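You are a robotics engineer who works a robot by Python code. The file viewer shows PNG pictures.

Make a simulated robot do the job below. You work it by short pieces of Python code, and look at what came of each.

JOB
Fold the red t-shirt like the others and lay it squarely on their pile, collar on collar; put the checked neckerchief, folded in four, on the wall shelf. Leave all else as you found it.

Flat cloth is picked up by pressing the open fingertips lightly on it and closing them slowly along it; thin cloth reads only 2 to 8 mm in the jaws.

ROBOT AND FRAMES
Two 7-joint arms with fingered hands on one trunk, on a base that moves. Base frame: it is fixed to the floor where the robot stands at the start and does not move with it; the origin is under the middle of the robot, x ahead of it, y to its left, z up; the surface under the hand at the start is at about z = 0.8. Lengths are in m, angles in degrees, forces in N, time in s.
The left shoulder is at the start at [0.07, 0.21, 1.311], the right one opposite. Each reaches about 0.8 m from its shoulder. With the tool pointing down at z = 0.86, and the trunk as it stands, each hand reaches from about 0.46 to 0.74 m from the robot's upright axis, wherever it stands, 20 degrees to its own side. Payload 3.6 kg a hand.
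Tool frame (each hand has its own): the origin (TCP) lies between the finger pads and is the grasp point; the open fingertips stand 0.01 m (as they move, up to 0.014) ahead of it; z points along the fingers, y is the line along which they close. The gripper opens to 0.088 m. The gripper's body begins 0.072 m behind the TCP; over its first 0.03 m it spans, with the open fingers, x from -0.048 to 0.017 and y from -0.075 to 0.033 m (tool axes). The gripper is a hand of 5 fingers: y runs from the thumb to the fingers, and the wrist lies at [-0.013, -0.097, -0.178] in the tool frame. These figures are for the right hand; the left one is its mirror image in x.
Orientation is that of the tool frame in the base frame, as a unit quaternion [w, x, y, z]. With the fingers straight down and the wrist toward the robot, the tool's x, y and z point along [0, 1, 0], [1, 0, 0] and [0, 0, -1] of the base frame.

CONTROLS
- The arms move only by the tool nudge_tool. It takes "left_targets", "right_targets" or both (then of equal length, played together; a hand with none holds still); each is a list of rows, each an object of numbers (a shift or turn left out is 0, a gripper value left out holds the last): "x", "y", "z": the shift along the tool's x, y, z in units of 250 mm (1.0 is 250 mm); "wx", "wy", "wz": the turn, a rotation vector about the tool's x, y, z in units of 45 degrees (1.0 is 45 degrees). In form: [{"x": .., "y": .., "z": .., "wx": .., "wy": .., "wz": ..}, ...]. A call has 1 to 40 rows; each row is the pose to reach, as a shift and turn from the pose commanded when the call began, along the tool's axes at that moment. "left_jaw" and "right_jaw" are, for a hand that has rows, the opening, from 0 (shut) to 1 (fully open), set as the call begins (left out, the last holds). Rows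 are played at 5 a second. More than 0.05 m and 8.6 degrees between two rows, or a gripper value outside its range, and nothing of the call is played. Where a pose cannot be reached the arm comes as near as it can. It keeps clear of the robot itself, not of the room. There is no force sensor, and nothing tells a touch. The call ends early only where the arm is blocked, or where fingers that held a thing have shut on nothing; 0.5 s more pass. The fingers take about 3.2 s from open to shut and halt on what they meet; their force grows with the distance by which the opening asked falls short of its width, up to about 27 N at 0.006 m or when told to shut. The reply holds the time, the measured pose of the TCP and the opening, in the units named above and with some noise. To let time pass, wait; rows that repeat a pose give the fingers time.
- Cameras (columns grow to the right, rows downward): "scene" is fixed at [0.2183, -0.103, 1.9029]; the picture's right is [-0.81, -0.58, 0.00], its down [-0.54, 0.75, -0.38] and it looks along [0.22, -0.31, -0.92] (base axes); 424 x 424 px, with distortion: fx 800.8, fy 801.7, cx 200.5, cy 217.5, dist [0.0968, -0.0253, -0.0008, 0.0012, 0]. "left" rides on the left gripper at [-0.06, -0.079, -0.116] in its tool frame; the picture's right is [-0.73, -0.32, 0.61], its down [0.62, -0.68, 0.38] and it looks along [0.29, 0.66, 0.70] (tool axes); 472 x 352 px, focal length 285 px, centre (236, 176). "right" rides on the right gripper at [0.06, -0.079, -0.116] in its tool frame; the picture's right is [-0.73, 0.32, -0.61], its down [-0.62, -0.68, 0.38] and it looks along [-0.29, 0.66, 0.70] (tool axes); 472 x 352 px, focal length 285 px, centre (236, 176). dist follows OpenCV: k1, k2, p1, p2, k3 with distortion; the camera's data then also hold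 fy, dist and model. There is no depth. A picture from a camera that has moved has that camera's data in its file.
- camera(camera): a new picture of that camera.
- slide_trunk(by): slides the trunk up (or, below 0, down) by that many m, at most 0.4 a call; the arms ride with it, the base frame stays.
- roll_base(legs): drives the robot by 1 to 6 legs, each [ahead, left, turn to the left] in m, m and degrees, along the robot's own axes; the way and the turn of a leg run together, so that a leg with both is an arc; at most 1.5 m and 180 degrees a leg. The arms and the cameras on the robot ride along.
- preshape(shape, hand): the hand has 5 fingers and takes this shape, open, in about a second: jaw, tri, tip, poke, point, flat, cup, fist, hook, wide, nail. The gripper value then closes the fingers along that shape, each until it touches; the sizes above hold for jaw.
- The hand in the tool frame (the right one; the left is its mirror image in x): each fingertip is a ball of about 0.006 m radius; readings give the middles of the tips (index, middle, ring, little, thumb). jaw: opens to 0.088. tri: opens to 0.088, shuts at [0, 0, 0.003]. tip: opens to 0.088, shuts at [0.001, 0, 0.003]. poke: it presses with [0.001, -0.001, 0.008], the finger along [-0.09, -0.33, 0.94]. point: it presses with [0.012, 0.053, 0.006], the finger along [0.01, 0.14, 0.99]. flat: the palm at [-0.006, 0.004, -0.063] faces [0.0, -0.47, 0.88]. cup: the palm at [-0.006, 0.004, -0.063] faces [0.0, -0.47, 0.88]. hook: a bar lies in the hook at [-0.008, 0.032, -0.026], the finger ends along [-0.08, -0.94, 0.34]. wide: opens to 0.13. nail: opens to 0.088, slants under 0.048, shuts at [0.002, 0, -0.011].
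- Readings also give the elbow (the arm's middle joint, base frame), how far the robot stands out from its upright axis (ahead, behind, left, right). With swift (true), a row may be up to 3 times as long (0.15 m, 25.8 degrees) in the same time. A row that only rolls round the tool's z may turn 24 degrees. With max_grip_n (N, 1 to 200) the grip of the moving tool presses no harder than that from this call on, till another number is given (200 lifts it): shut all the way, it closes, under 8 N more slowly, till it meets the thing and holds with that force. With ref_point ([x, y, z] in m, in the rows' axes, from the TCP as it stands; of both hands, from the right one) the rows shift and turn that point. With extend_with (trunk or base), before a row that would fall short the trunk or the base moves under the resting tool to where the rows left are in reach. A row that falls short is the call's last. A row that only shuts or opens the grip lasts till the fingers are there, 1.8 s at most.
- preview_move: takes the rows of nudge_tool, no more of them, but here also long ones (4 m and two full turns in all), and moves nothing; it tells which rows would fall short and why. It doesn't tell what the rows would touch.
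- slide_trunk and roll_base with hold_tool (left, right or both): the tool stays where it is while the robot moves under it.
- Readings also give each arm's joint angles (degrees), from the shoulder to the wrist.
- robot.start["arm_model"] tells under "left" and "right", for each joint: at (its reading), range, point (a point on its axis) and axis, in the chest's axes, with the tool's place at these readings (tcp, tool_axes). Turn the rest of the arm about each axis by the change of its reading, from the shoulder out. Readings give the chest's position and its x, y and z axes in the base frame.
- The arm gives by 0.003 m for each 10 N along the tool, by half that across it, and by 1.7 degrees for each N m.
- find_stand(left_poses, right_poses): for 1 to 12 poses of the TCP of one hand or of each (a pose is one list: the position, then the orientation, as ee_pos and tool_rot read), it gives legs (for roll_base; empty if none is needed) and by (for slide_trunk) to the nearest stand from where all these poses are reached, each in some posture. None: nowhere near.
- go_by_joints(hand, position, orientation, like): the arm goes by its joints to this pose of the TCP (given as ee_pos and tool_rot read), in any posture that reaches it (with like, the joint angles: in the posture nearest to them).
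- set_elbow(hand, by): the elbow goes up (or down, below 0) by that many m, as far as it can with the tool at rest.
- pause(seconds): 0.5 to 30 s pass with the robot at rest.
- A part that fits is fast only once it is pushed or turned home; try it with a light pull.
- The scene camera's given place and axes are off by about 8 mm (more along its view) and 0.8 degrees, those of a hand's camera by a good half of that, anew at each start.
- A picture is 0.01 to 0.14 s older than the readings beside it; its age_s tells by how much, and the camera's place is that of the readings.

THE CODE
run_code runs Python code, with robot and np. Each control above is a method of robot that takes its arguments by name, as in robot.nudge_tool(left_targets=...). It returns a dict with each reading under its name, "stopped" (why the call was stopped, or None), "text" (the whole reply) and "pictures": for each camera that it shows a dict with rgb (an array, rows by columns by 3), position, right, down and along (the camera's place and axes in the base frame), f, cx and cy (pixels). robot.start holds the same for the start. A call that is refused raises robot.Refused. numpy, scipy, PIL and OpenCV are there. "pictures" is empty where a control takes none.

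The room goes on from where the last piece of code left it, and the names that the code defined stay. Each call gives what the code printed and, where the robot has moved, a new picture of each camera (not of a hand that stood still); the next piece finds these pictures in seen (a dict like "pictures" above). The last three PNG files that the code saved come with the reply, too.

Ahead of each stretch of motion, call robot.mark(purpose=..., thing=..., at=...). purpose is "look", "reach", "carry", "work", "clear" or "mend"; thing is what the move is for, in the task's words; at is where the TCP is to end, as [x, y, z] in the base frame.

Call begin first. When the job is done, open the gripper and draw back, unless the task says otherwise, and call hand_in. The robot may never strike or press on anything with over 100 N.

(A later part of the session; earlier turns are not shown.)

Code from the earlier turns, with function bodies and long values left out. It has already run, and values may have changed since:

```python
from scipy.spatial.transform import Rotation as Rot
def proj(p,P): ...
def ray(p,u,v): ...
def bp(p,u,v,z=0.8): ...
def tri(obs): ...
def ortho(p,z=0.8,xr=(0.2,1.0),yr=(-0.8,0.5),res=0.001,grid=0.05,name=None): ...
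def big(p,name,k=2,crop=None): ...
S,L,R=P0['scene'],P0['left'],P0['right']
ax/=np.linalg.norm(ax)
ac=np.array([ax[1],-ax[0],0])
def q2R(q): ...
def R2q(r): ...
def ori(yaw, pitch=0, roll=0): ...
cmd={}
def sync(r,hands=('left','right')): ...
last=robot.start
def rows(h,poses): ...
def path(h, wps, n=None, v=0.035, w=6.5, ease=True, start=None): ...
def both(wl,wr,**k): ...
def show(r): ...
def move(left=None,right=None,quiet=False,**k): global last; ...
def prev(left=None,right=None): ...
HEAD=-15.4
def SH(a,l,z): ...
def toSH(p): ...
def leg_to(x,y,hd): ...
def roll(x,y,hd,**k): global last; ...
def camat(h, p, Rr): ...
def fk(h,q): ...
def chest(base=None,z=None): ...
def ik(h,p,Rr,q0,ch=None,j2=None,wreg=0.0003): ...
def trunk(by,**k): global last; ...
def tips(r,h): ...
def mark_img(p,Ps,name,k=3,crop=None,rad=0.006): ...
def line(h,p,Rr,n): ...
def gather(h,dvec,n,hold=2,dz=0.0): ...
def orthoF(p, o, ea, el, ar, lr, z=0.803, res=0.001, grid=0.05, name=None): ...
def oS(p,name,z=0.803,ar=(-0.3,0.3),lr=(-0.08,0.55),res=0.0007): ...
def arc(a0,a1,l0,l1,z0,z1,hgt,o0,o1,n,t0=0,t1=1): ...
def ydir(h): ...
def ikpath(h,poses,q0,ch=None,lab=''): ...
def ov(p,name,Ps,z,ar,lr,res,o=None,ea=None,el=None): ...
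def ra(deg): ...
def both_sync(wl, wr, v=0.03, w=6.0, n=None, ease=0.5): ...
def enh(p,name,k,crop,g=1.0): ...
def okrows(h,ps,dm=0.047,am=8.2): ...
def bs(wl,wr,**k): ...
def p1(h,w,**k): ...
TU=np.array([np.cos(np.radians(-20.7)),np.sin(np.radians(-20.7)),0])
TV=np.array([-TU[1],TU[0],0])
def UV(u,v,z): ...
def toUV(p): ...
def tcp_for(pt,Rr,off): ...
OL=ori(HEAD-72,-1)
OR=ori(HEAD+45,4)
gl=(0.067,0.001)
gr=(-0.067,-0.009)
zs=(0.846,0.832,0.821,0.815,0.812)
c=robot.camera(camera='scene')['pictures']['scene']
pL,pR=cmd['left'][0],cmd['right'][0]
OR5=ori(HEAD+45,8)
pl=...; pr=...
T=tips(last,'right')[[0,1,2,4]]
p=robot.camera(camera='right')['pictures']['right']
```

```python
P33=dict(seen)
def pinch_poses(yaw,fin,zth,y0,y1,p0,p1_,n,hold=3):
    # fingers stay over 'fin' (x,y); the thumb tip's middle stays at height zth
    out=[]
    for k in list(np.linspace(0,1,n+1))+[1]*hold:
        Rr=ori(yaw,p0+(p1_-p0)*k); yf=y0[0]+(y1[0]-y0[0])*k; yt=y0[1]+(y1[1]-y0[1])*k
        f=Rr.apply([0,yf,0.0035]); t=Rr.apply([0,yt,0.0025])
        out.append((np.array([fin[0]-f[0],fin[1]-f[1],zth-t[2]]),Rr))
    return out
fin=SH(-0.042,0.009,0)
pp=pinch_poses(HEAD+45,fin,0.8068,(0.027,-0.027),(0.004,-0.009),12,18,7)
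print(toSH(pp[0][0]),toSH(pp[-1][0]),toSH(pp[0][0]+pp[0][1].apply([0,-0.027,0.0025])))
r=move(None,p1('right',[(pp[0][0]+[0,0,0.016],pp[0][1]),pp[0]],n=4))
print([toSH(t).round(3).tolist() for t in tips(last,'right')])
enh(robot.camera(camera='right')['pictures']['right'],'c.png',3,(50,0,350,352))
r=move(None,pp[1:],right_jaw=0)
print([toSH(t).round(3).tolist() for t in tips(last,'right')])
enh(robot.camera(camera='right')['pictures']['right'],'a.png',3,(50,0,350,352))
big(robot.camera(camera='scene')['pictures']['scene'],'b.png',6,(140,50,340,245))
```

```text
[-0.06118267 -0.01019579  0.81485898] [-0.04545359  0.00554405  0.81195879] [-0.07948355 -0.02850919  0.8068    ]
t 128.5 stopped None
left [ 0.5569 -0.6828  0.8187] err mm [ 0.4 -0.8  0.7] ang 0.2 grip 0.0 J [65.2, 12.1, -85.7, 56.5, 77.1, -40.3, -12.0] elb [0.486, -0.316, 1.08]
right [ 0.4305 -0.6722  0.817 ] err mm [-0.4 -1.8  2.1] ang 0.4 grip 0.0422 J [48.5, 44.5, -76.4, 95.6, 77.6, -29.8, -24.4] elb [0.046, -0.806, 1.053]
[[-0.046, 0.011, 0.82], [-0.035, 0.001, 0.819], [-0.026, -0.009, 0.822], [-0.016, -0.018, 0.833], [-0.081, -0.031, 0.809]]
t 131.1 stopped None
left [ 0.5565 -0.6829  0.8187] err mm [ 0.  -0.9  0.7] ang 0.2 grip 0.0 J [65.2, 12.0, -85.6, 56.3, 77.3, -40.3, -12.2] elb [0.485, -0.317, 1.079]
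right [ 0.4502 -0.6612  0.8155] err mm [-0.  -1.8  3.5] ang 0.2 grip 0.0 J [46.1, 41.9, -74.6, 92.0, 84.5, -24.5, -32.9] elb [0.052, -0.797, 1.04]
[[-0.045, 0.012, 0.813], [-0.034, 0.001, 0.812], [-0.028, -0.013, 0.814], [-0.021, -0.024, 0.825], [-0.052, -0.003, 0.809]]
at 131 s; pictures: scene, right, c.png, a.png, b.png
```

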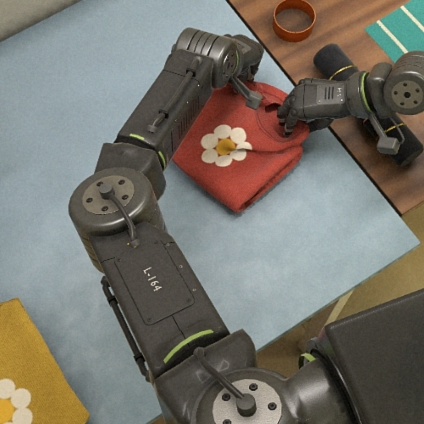

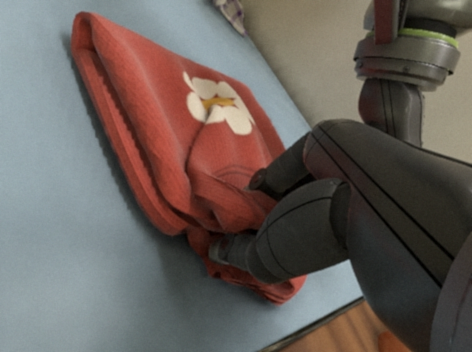

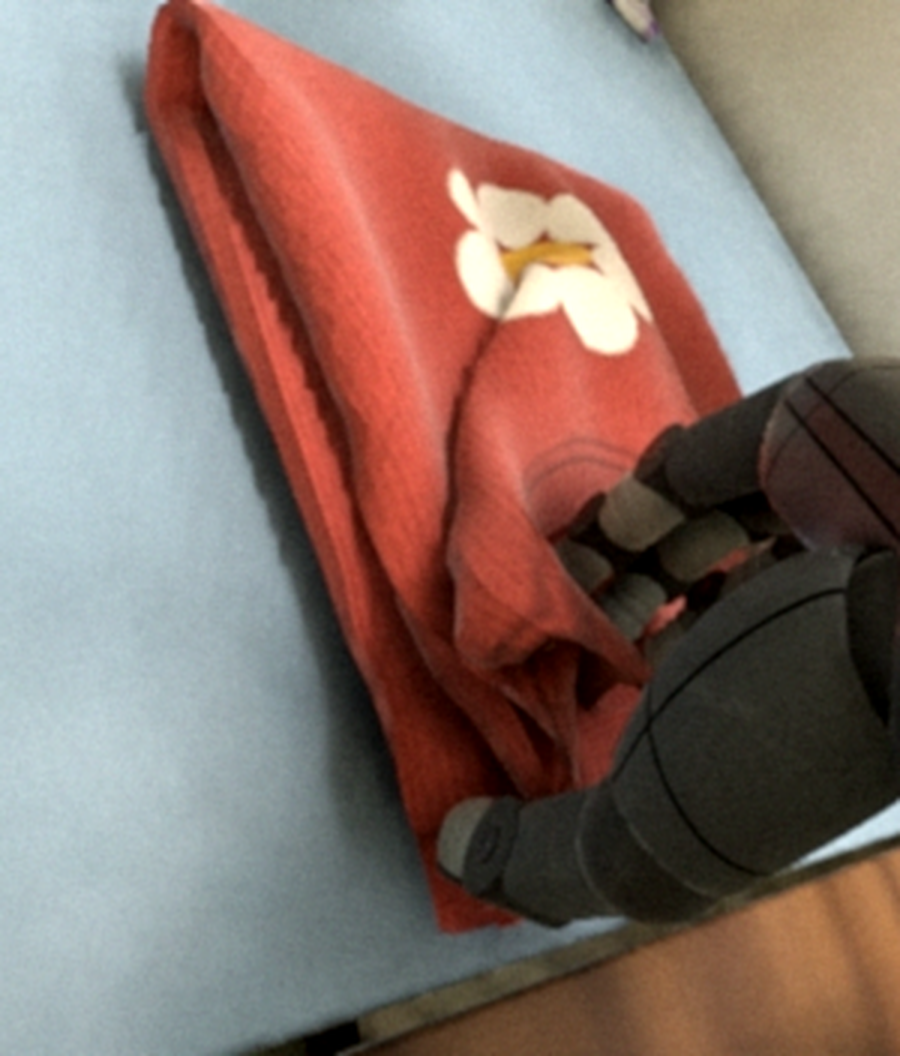

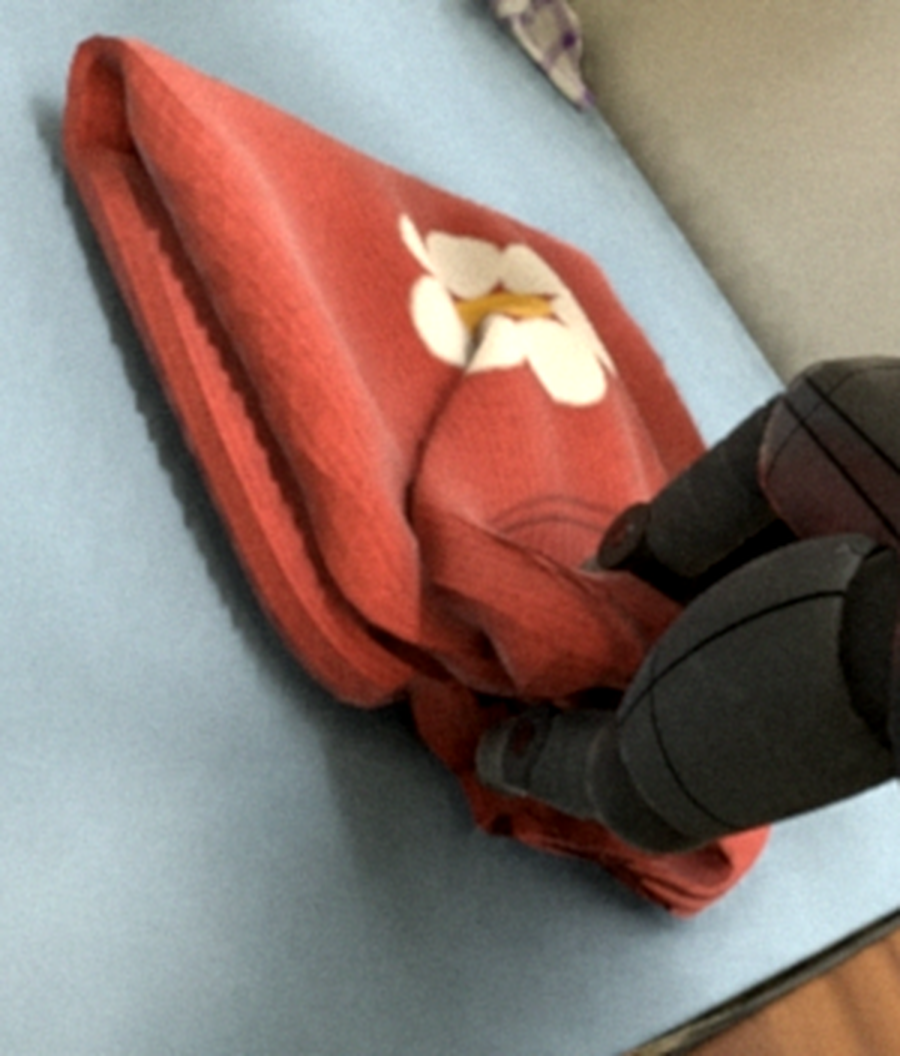

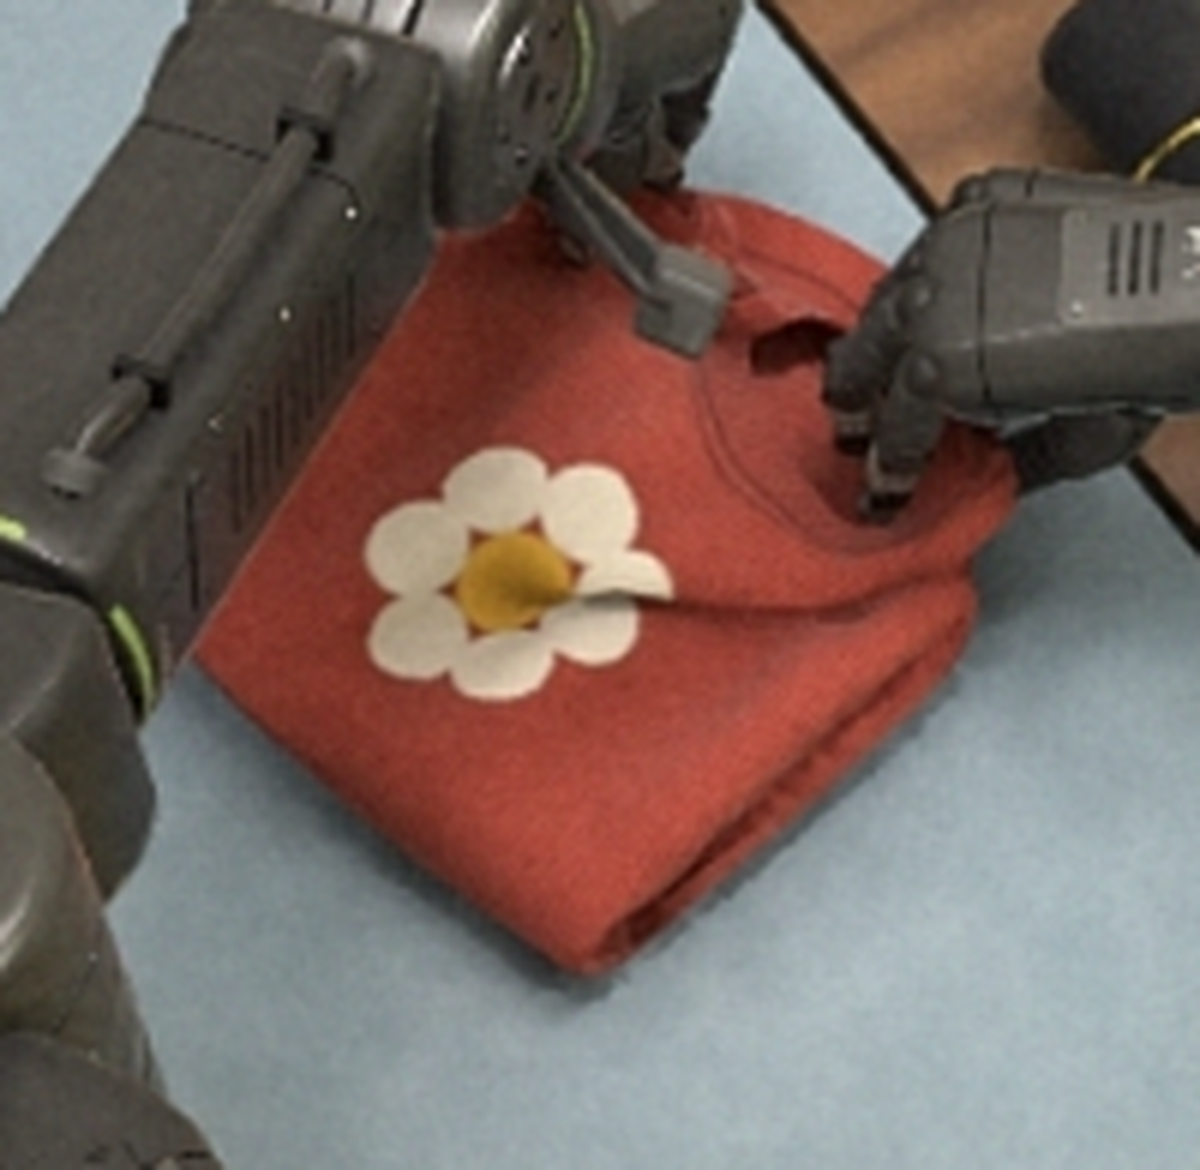

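```python
P34=dict(seen)
G={h:(toSH(cmd[h][0]),cmd[h][1]) for h in cmd}; G['left'][0][2]=G['right'][0][2]=0
mid0=(G['left'][0]+G['right'][0])/2; print(mid0)
def hands(mid,turn,tilt):
    # both hands as one rigid pair: mid (base frame), turn about z from the pick-up, tilt toward the fold
    Z=Rot.from_euler('z',turn,degrees=True); out=[]
    for h,k in(('left',1.0),('right',0.6)):
        d=G[h][0]-mid0; d=d[0]*ac+d[1]*ax
        out.append((np.asarray(mid,float)+Z.apply(d),Z*ra(-tilt*k)*G[h][1]))
    return out
TURN=84.7; print(toUV(SH(mid0[0],0.15,0)))
def chk(seq,ch,qL,qR,lab=''):
    ikpath('left',[s[0] for s in seq],qL,ch,lab); ikpath('right',[s[1] for s in seq],qR,ch,lab)
lift=[hands(SH(mid0[0],0.03,0.89),0,8),hands(SH(mid0[0],0.085,0.955),0,18),hands(SH(mid0[0],0.145,1.005),8,25),hands(SH(mid0[0],0.15,1.06),25.7,25)]
chk(lift,None,last['left_joint angles'],last['right_joint angles'],'lift')
b=last['robot x, y, heading']
lay=[hands(UV(0.45,0.121,1.06),TURN,25),hands(UV(0.53,0.121,0.985),TURN,20),hands(UV(0.59,0.121,0.91),TURN,10),hands(UV(0.611,0.121,0.85),TURN,0)]
chk(lay,chest([b[0],b[1],b[2]+59],1.206),[60,45,-60,100,80,-50,0],[70,30,-80,100,90,-60,-30],'lay')
```

```text
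[0.0087732  0.00877202 0.        ]
[ 0.69493812 -0.3088512   0.        ]
lift left [ 68.  24. -82.  73.  78. -40.  -8.] 0.0 elbow(chest) [ 0.34  0.31 -0.11] u 0.57 v -0.06 z 1.10
lift left [ 66.  39. -75.  89.  86. -37. -12.] 0.0 elbow(chest) [ 0.31  0.38 -0.1 ] u 0.56 v 0.02 z 1.11
lift left [ 65.  54. -71. 103.  84. -32.  -2.] 0.0 elbow(chest) [ 0.26  0.45 -0.08] u 0.52 v 0.09 z 1.13
lift left [ 62.  58. -61. 117.  54. -46.  38.] 0.0 elbow(chest) [ 0.24  0.46 -0.07] u 0.51 v 0.11 z 1.13
lift right [ 50.  42. -70. 105.  65. -37. -10.] 0.0 elbow(chest) [ 0.26 -0.4  -0.15] u 0.35 v -0.73 z 1.06
lift right [ 58.  35. -69. 113.  53. -54.   7.] 0.0 elbow(chest) [ 0.3  -0.36 -0.13] u 0.39 v -0.70 z 1.07
lift right [ 66.  26. -70. 111.  58. -63.   5.] 0.0 elbow(chest) [ 0.34 -0.32 -0.11] u 0.43 v -0.67 z 1.10
lift right [ 70.  24. -62. 103.  82. -68. -23.] 0.0 elbow(chest) [ 0.35 -0.31 -0.09] u 0.44 v -0.67 z 1.12
lay left [ 50.  54. -47. 124.  49. -55.  38.] 0.0 elbow(chest) [ 0.23  0.45 -0.11] u 0.01 v 0.19 z 1.09
lay left [ 52.  37. -55. 106.  40. -54.  34.] 0.0 elbow(chest) [ 0.28  0.38 -0.15] u 0.09 v 0.18 z 1.06
lay left [ 55.  22. -62.  82.  40. -54.  27.] 0.0 elbow(chest) [ 0.32  0.31 -0.16] u 0.17 v 0.16 z 1.05
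lay left [ 58.  11. -66.  62.  43. -54.  20.] 0.0 elbow(chest) [ 0.33  0.25 -0.15] u 0.22 v 0.13 z 1.05
lay right [ 78.  32. -73. 111.  86. -58. -18.] 0.0 elbow(chest) [ 0.34 -0.35 -0.05] u 0.66 v -0.28 z 1.16
lay right [ 68.  37. -71.  98.  95. -55. -42.] 0.0 elbow(chest) [ 0.31 -0.37 -0.09] u 0.66 v -0.31 z 1.12
lay right [ 58.  34. -66.  78. 106. -58. -65.] 0.0 elbow(chest) [ 0.3  -0.36 -0.13] u 0.64 v -0.31 z 1.08
lay right [ 54.  27. -62.  59. 113. -63. -81.] 0.0 elbow(chest) [ 0.31 -0.32 -0.16] u 0.62 v -0.29 z 1.05
at 131 s; pictures: none, as the robot has not moved
```

```python
robot.mark(purpose='carry',thing='red t-shirt',at=UV(0.607,0.175,0.85).tolist())
w=[hands(SH(mid0[0],0.014,0.85),0,3),lift[0]]
pl,pr=bs([s[0] for s in w],[s[1] for s in w],n=6,ease=0.5)
r=move(pl,pr)
enh(robot.camera(camera='right')['pictures']['right'],'a.png',3,(0,0,350,352))
big(robot.camera(camera='scene')['pictures']['scene'],'b.png',6,(120,50,340,245))
```

```text
t 133.2 stopped None
left [ 0.5625 -0.6629  0.89  ] err mm [ 0.4 -1.4  0. ] ang 0.2 grip 0.0 J [68.1, 24.2, -82.5, 74.5, 77.8, -39.6, -6.4] elb [0.515, -0.26, 1.101]
right [ 0.4561 -0.6402  0.89  ] err mm [ 0.2 -1.3  0. ] ang 0.4 grip 0.0 J [52.1, 43.1, -72.3, 105.3, 64.2, -36.1, -7.5] elb [0.061, -0.809, 1.064]
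at 133 s; pictures: scene, right, left, a.png, b.png
```

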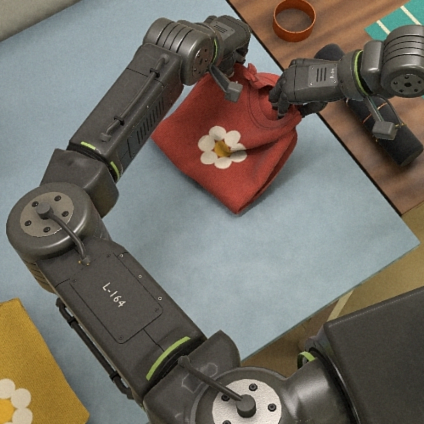

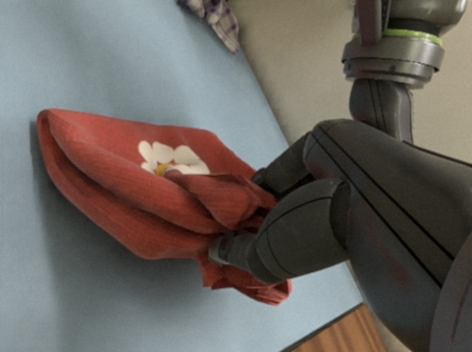

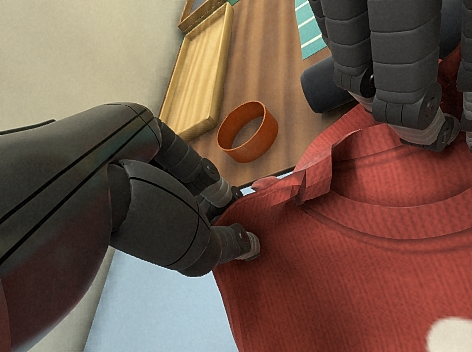

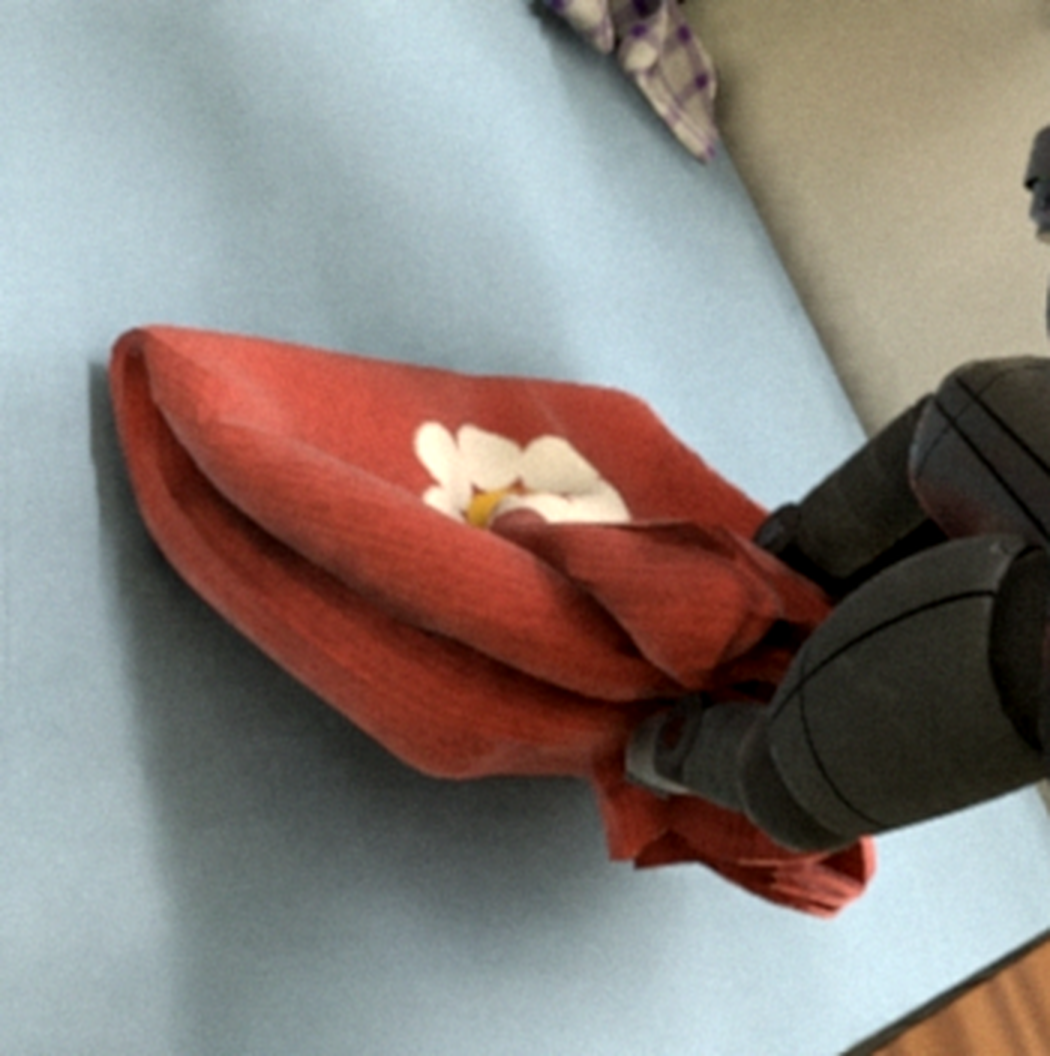

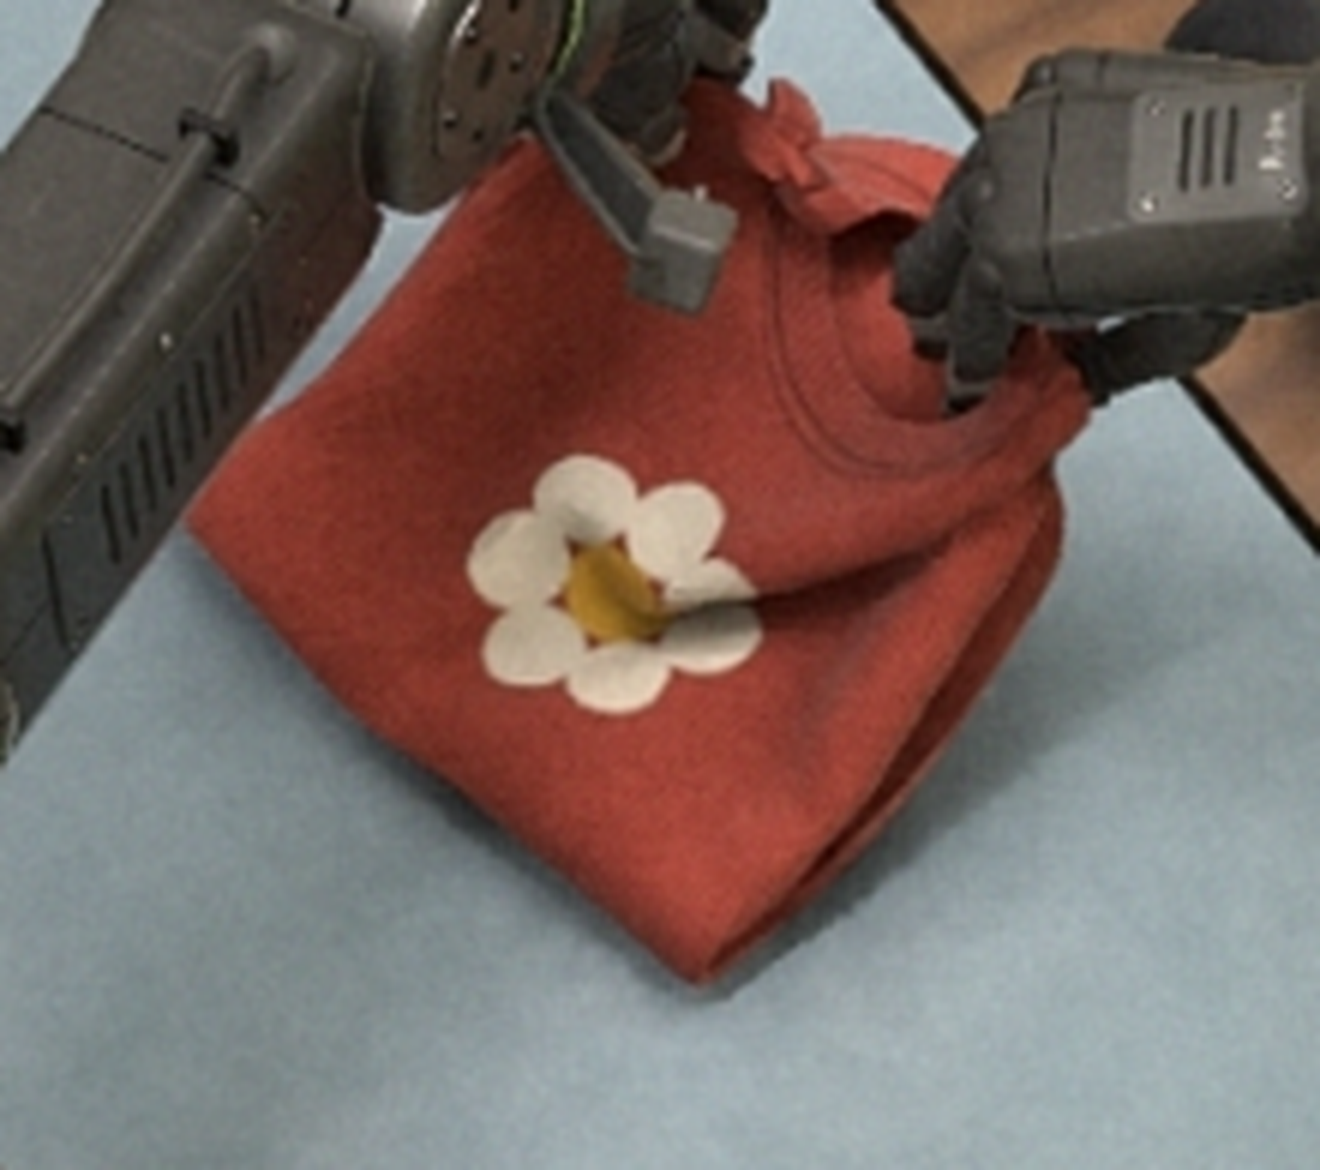

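```python
w=lift[1:]
pl,pr=bs([s[0] for s in w],[s[1] for s in w],v=0.028,w=4.5,ease=0.6); print(len(pl))
t=prev(pl,pr); print(t)
if t.startswith('every'):
    r=move(pl,pr)
    big(robot.camera(camera='scene')['pictures']['scene'],'b.png',2.5)
```

```text
13
every row is in reach
left fingertips at the last pose, as now bent (base frame): [[0.591, -0.529, 1.058], [0.605, -0.524, 1.054], [0.615, -0.512, 1.055], [0.626, -0.503, 1.064], [0.59, -0.514, 1.052]]
right fingertips at the last pose, as now bent (base frame): [[0.487, -0.542, 1.055], [0.499, -0.55, 1.058], [0.508, -0.561, 1.063], [0.515, -0.568, 1.076], [0.483, -0.557, 1.056]]
t 137.1 stopped None
left [ 0.5937 -0.5228  1.0588] err mm [ 0.  -1.1 -1.2] ang 0.2 grip 0.0 J [66.5, 59.1, -66.4, 118.0, 52.9, -43.2, 40.9] elb [0.513, -0.078, 1.146]
right [ 0.4881 -0.5484  1.0599] err mm [-0.  -1.  -0.1] ang 0.2 grip 0.0 J [74.2, 26.4, -67.2, 103.9, 84.2, -63.3, -21.7] elb [0.171, -0.79, 1.14]
at 137 s; pictures: scene, right, left, b.png
```

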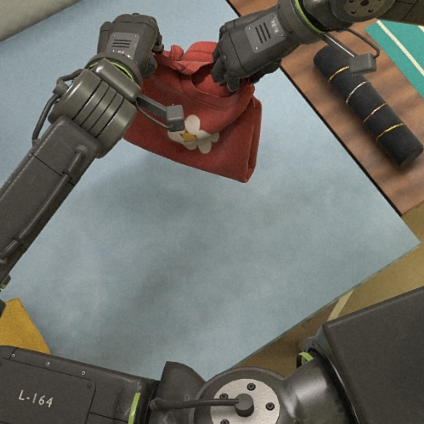

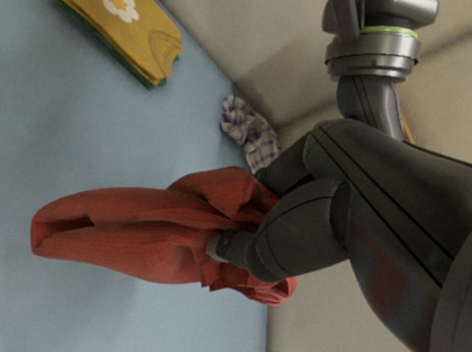

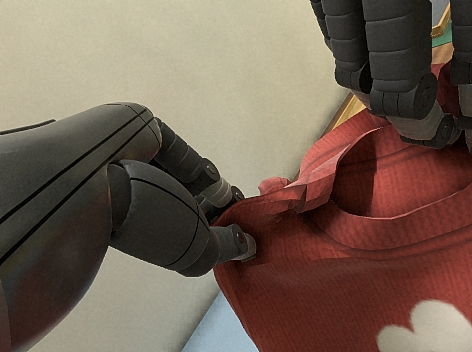

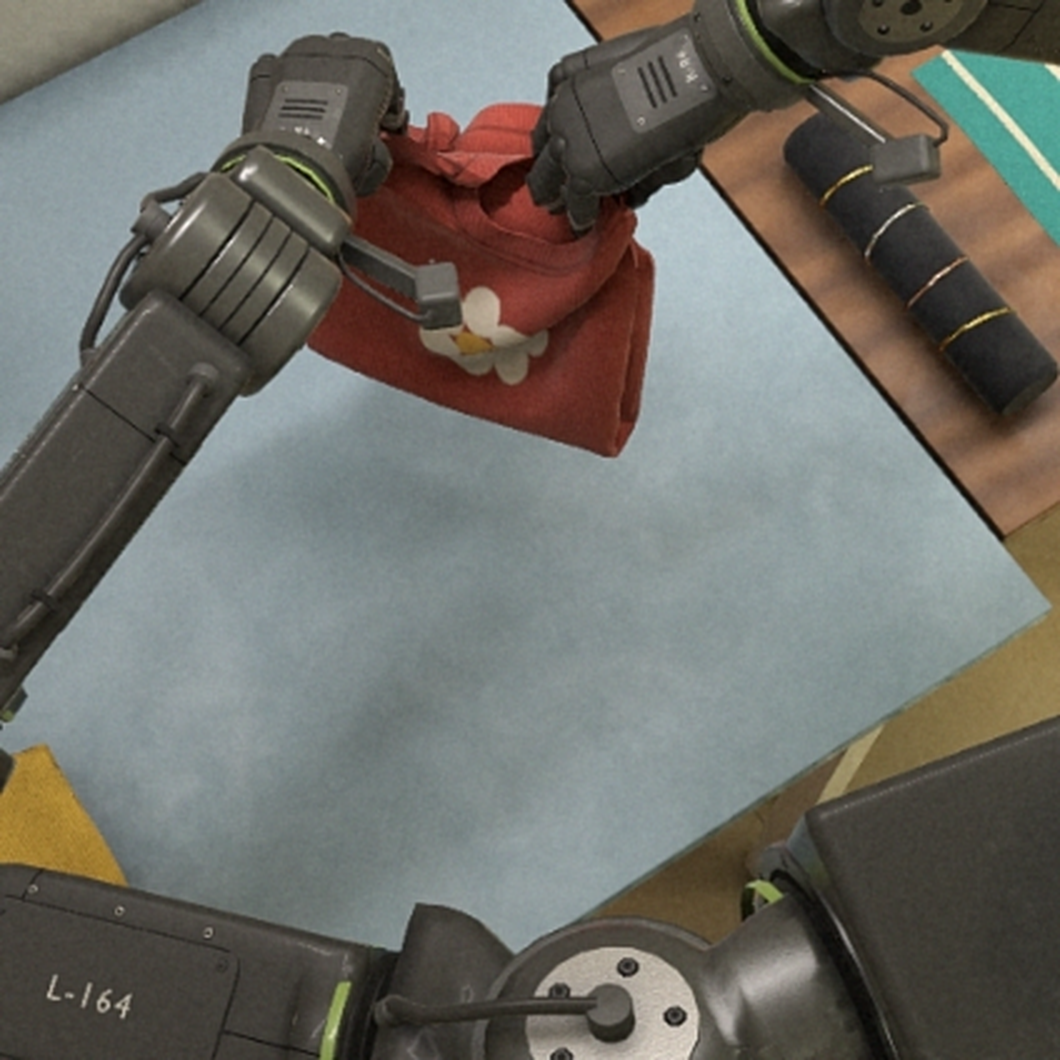

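```python
P35=dict(seen)
X,e=tri([(P35['scene'],246,182.5),(P35['right'],32,240)]); print('bottom corner',X,toUV(X),e,'right TCP',toUV(last['right_ee_pos']),'left',toUV(last['left_ee_pos']))
print(last['stands out'],chest()[1].T@(np.array(last['left_elbow'])-chest()[0]),toUV([*last['robot x, y, heading'][:2],0]))
Rr_=P35['right']
print('back-left corner',toUV(bp(Rr_,234,84,z=0.8)),'left edge',toUV(bp(Rr_,200,45,z=0.8)),toUV(bp(Rr_,160,3,z=0.8)),'back',toUV(bp(Rr_,267,330,z=0.8)))
big(Rr_,'a.png',3,(60,0,472,220))
```

```text
bottom corner [ 0.44333872 -0.52004813  0.89330791] [ 0.59854249 -0.32976683  0.89330791] [0.003277125013275973, 0.0032771250132758714] right TCP [ 0.65043584 -0.34046644  1.0599    ] left [ 0.74016977 -0.27919212  1.0588    ]
[0.59, 0.27, 0.53, 0.39] [ 0.2366942   0.45914548 -0.05979508] [ 0.1703119  -0.28606632  0.        ]
back-left corner [0.84996351 0.28778253 0.8       ] left edge [0.71404531 0.29031567 0.8       ] [0.58752625 0.27994259 0.8       ] back [ 1.05085105 -0.28936364  0.8       ]
at 137 s; pictures: a.png
```

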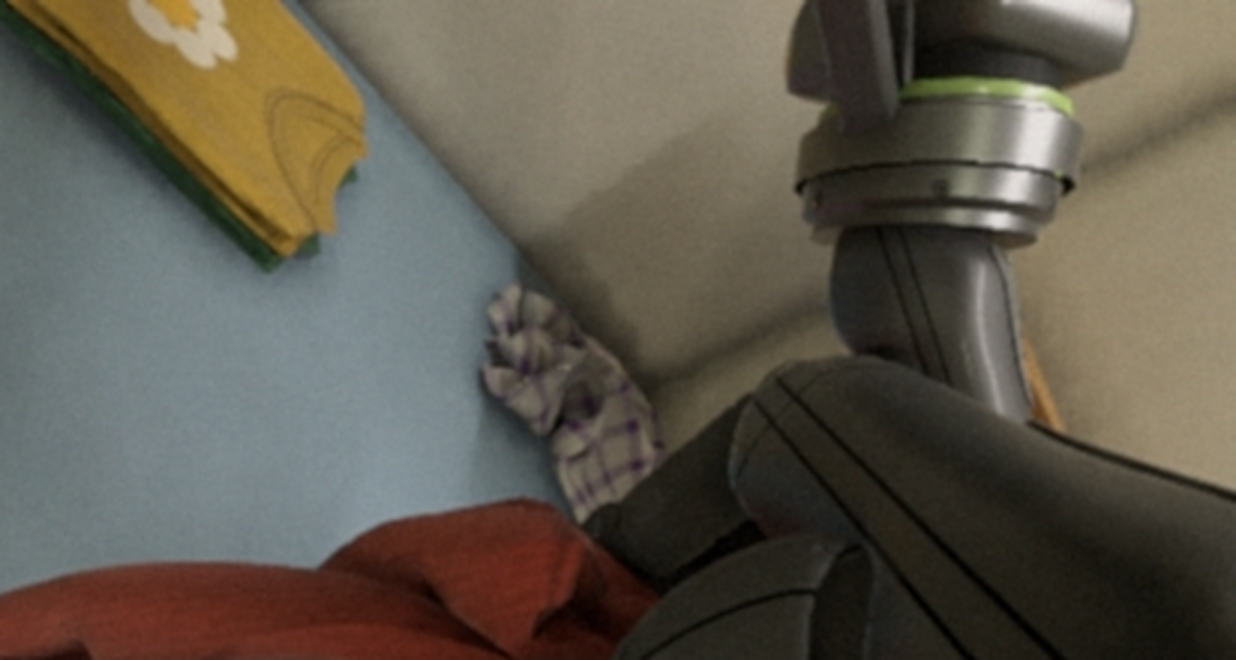

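```python
b0=last['robot x, y, heading']
bA=UV(0.16,-0.335,0); bB=UV(0.16,-0.322,0); hA=b0[2]+30; hB=b0[2]+59
chk(lay,chest([bB[0],bB[1],hB],1.206),last['left_joint angles'],last['right_joint angles'],'lay')
def leg_between(a,b):
    d=Rot.from_euler('z',-a[2],degrees=True).apply([b[0]-a[0],b[1]-a[1],0])[:2]; th=np.radians(b[2]-a[2])
    if abs(th)>1e-4: d=np.linalg.solve(np.array([[np.sin(th),-(1-np.cos(th))],[1-np.cos(th),np.sin(th)]])/th,d)
    return [float(d[0]),float(d[1]),float(b[2]-a[2])]
legs=[leg_between(b0,[bA[0],bA[1],hA]),leg_between([bA[0],bA[1],hA],[bB[0],bB[1],hB])]; print(legs)
```

```text
lay left [ 67.  59. -67. 116.  55. -43.  39.] 0.0 elbow(chest) [ 0.24  0.46 -0.06] u -0.00 v 0.17 z 1.15
lay left [ 66.  41. -72.  98.  48. -43.  37.] 0.0 elbow(chest) [ 0.3   0.39 -0.09] u 0.08 v 0.17 z 1.11
lay left [ 67.  24. -77.  73.  52. -44.  28.] 0.0 elbow(chest) [ 0.34  0.31 -0.11] u 0.17 v 0.14 z 1.10
lay left [ 66.  10. -78.  49.  59. -45.  15.] 0.0 elbow(chest) [ 0.35  0.24 -0.12] u 0.23 v 0.10 z 1.09
lay right [ 74.  25. -67. 101.  85. -63. -24.] 0.0 elbow(chest) [ 0.35 -0.31 -0.07] u 0.63 v -0.28 z 1.14
lay right [ 65.  29. -65.  88.  92. -60. -46.] 0.0 elbow(chest) [ 0.33 -0.33 -0.11] u 0.63 v -0.31 z 1.10
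lay right [ 58.  25. -60.  66. 102. -63. -69.] 0.0 elbow(chest) [ 0.32 -0.31 -0.14] u 0.61 v -0.31 z 1.07
lay right [ 57.  16. -56.  42. 108. -69. -87.] 0.0 elbow(chest) [ 0.33 -0.27 -0.15] u 0.59 v -0.27 z 1.06
[[-0.012065992150481606, -0.049124119318415815, 30.0], [0.0068459674851034024, 0.011215495161553906, 29.0]]
at 137 s; pictures: none, as the robot has not moved
```

```python
r=robot.roll_base(legs=legs); last=r; sync(r); show(r)
print(r['robot x, y, heading'],toUV([*r['robot x, y, heading'][:2],0]),toUV(r['left_ee_pos']),toUV(r['right_ee_pos']),toUV(r['left_elbow']))
big(robot.camera(camera='right')['pictures']['right'],'a.png',2.5); big(robot.camera(camera='left')['pictures']['left'],'b.png',2.5)
```

```text
t 140.7 stopped None
left [ 0.4838 -0.0069  1.059 ] err mm [0. 0. 0.] ang 0.0 grip 0.0 J [66.5, 59.1, -66.3, 118.0, 52.9, -43.2, 40.9] elb [0.063, 0.159, 1.146]
right [ 0.4498 -0.1102  1.0599] err mm [0. 0. 0.] ang 0.0 grip 0.0 J [74.2, 26.4, -67.2, 103.9, 84.2, -63.3, -21.7] elb [0.488, -0.507, 1.14]
[0.0395, -0.3566, 24.6] [ 0.16299917 -0.31961709  0.        ] [0.4550068  0.16455657 1.059     ] [0.45971565 0.05590705 1.0599    ] [0.00273047 0.17100452 1.146     ]
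at 141 s; pictures: scene, right, left, a.png, b.png
```

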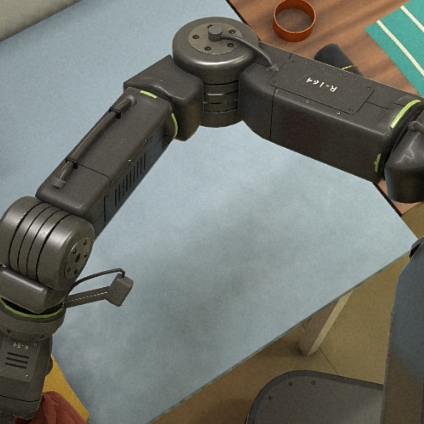

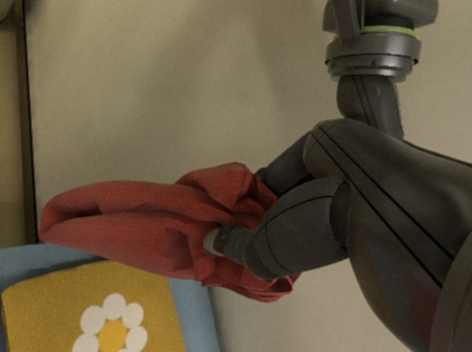

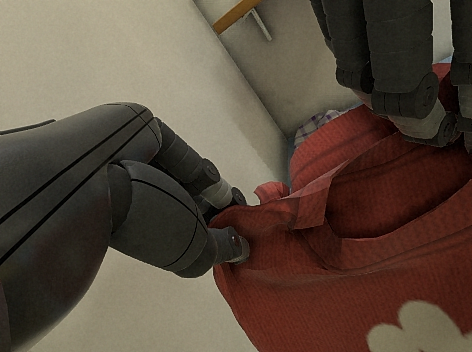

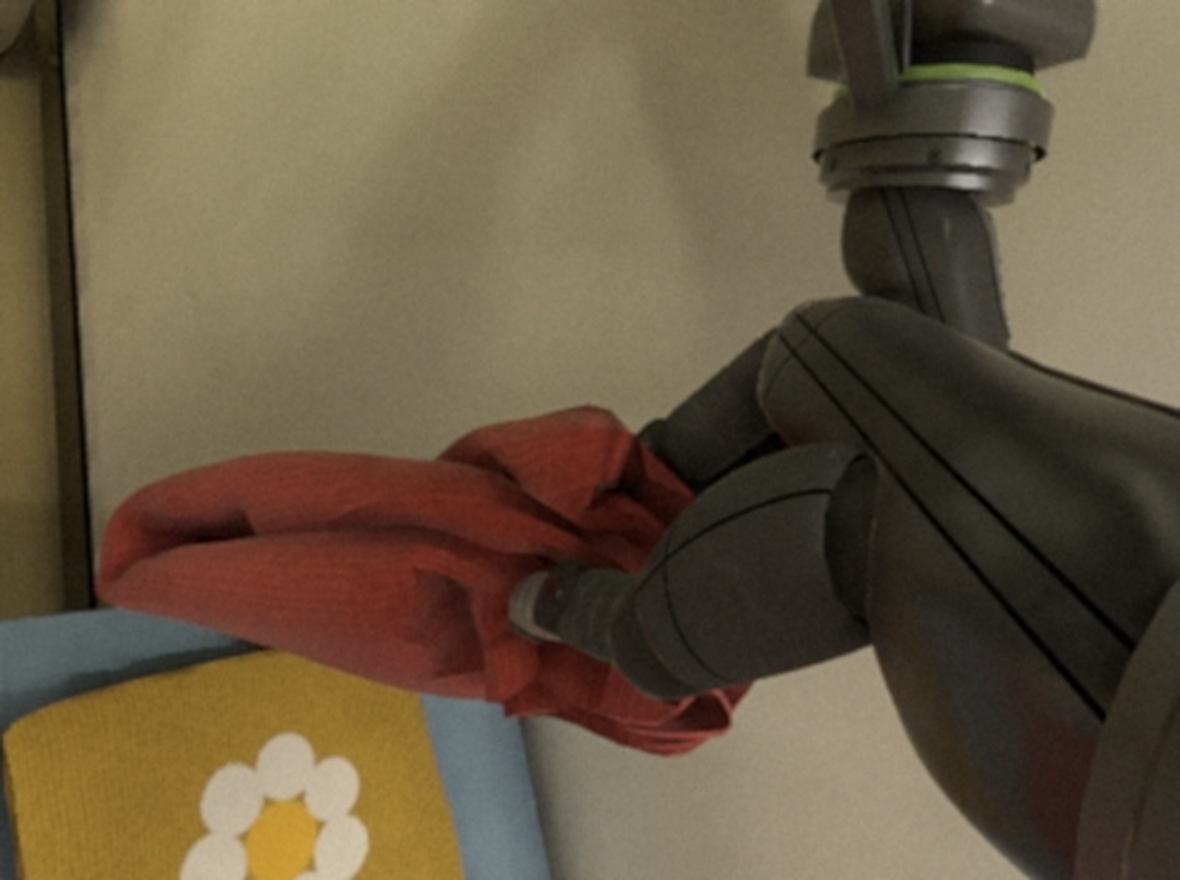

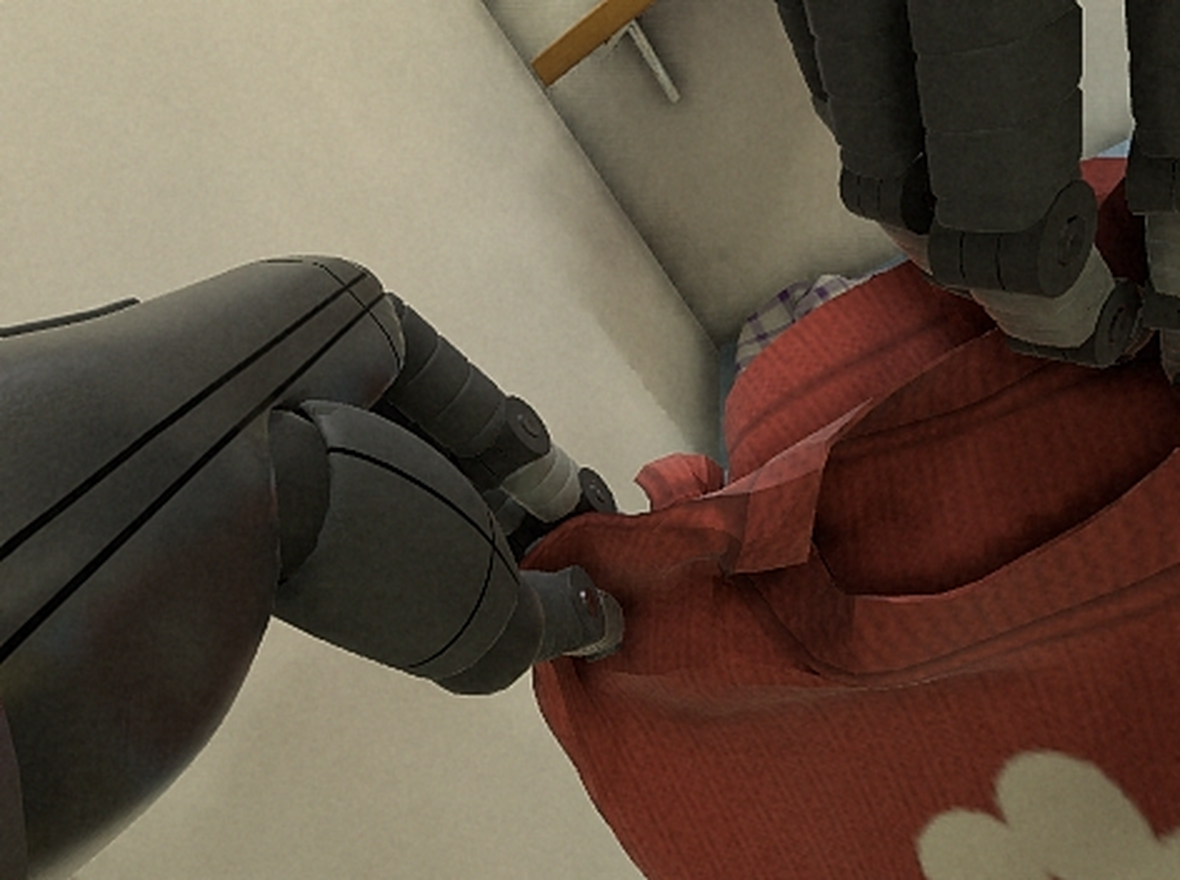

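```python
P36=dict(seen); Rr_=robot.camera(camera='right')['pictures']['right']
X,e=tri([(L,254,124),(Rr_,113,336.5)]); print('flower',toUV(X),e)
X,e=tri([(S,89,417),(Rr_,2,293)]); print('front right corner',toUV(X),e)
orthoF(Rr_,np.zeros(3),TU,TV,(0.36,0.72),(-0.06,0.3),z=0.845,res=0.0004,name='a.png');
```

```text
flower [0.52229146 0.10342968 0.83926633] [4.63899005150359e-05, 4.6389900515022955e-05]
front right corner [0.45449996 0.01489693 0.83361805] [0.001471884371523138, 0.0014718843715230139]
at 141 s; pictures: a.png
```

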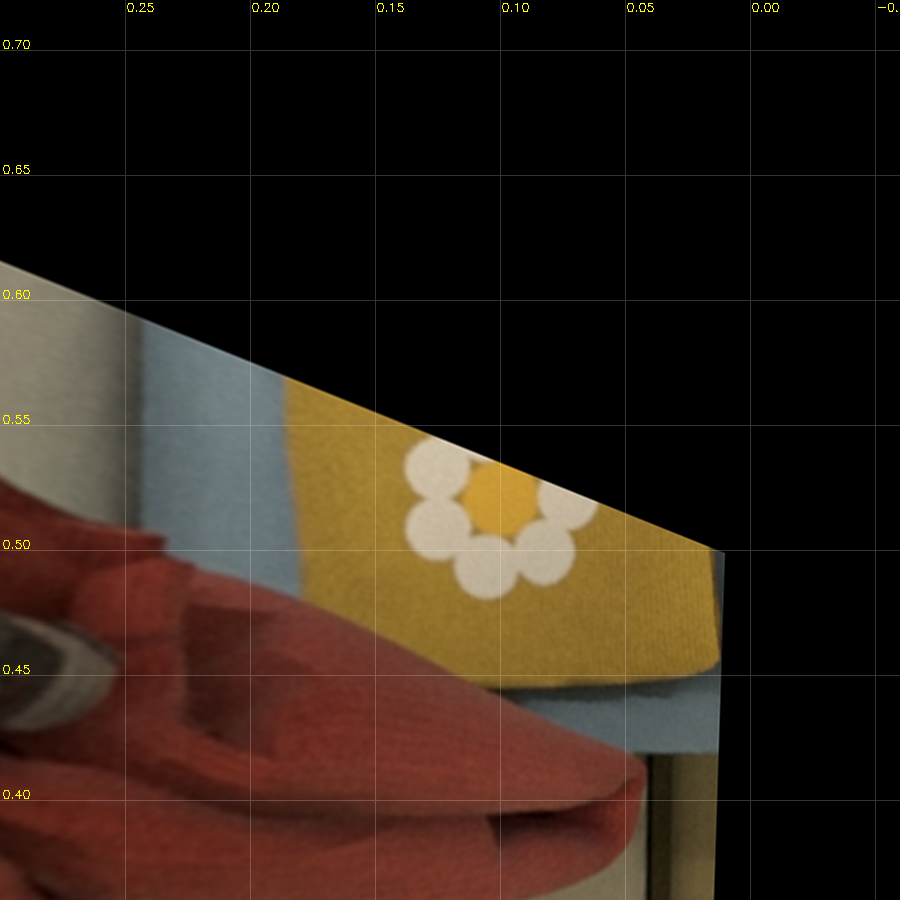

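```python
w=[hands(UV(0.484,0.110,1.042),TURN,25),hands(UV(0.494,0.110,1.012),TURN,24),hands(UV(0.535,0.112,0.988),TURN,21),hands(UV(0.574,0.115,0.950),TURN,15),hands(UV(0.599,0.117,0.905),TURN,8),hands(UV(0.607,0.118,0.860),TURN,0)]
pl,pr=bs([s[0] for s in w],[s[1] for s in w],v=0.018,w=4.5,ease=0.5); print(len(pl))
t=prev(pl,pr); print(t)
def oT(p,name,z,ur=(0.38,0.74),vr=(-0.06,0.3),res=0.0004,Ps=()): ov(p,name,Ps,z,ur,vr,res,o=np.zeros(3),ea=TU,el=TV)
if t.startswith('every'):
    r=move(pl,pr)
    pr_=robot.camera(camera='right')['pictures']['right']; pl_=robot.camera(camera='left')['pictures']['left']
    big(pr_,'a.png',2.5); oT(pr_,'b.png',0.855); oT(robot.camera(camera='scene')['pictures']['scene'],'c.png',0.855)
```

```text
19
every row is in reach
left fingertips at the last pose, as now bent (base frame): [[0.626, -0.057, 0.857], [0.632, -0.042, 0.853], [0.627, -0.028, 0.86], [0.629, -0.016, 0.87], [0.616, -0.044, 0.858]]
right fingertips at the last pose, as now bent (base frame): [[0.586, -0.151, 0.857], [0.6, -0.148, 0.857], [0.615, -0.148, 0.86], [0.627, -0.144, 0.87], [0.592, -0.165, 0.855]]
t 145.1 stopped None
left [ 0.6259 -0.0541  0.8634] err mm [ 0.2 -1.8  3.4] ang 0.5 grip 0.0 J [67.4, 14.6, -79.6, 57.7, 56.8, -47.5, 20.5] elb [0.249, 0.024, 1.095]
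right [ 0.5937 -0.1574  0.8616] err mm [ 0.3 -1.4  1.6] ang 0.2 grip 0.0 J [56.1, 18.7, -56.6, 48.9, 107.6, -67.2, -82.0] elb [0.452, -0.483, 1.053]
at 146 s; pictures: scene, right, left, a.png, b.png, c.png
```

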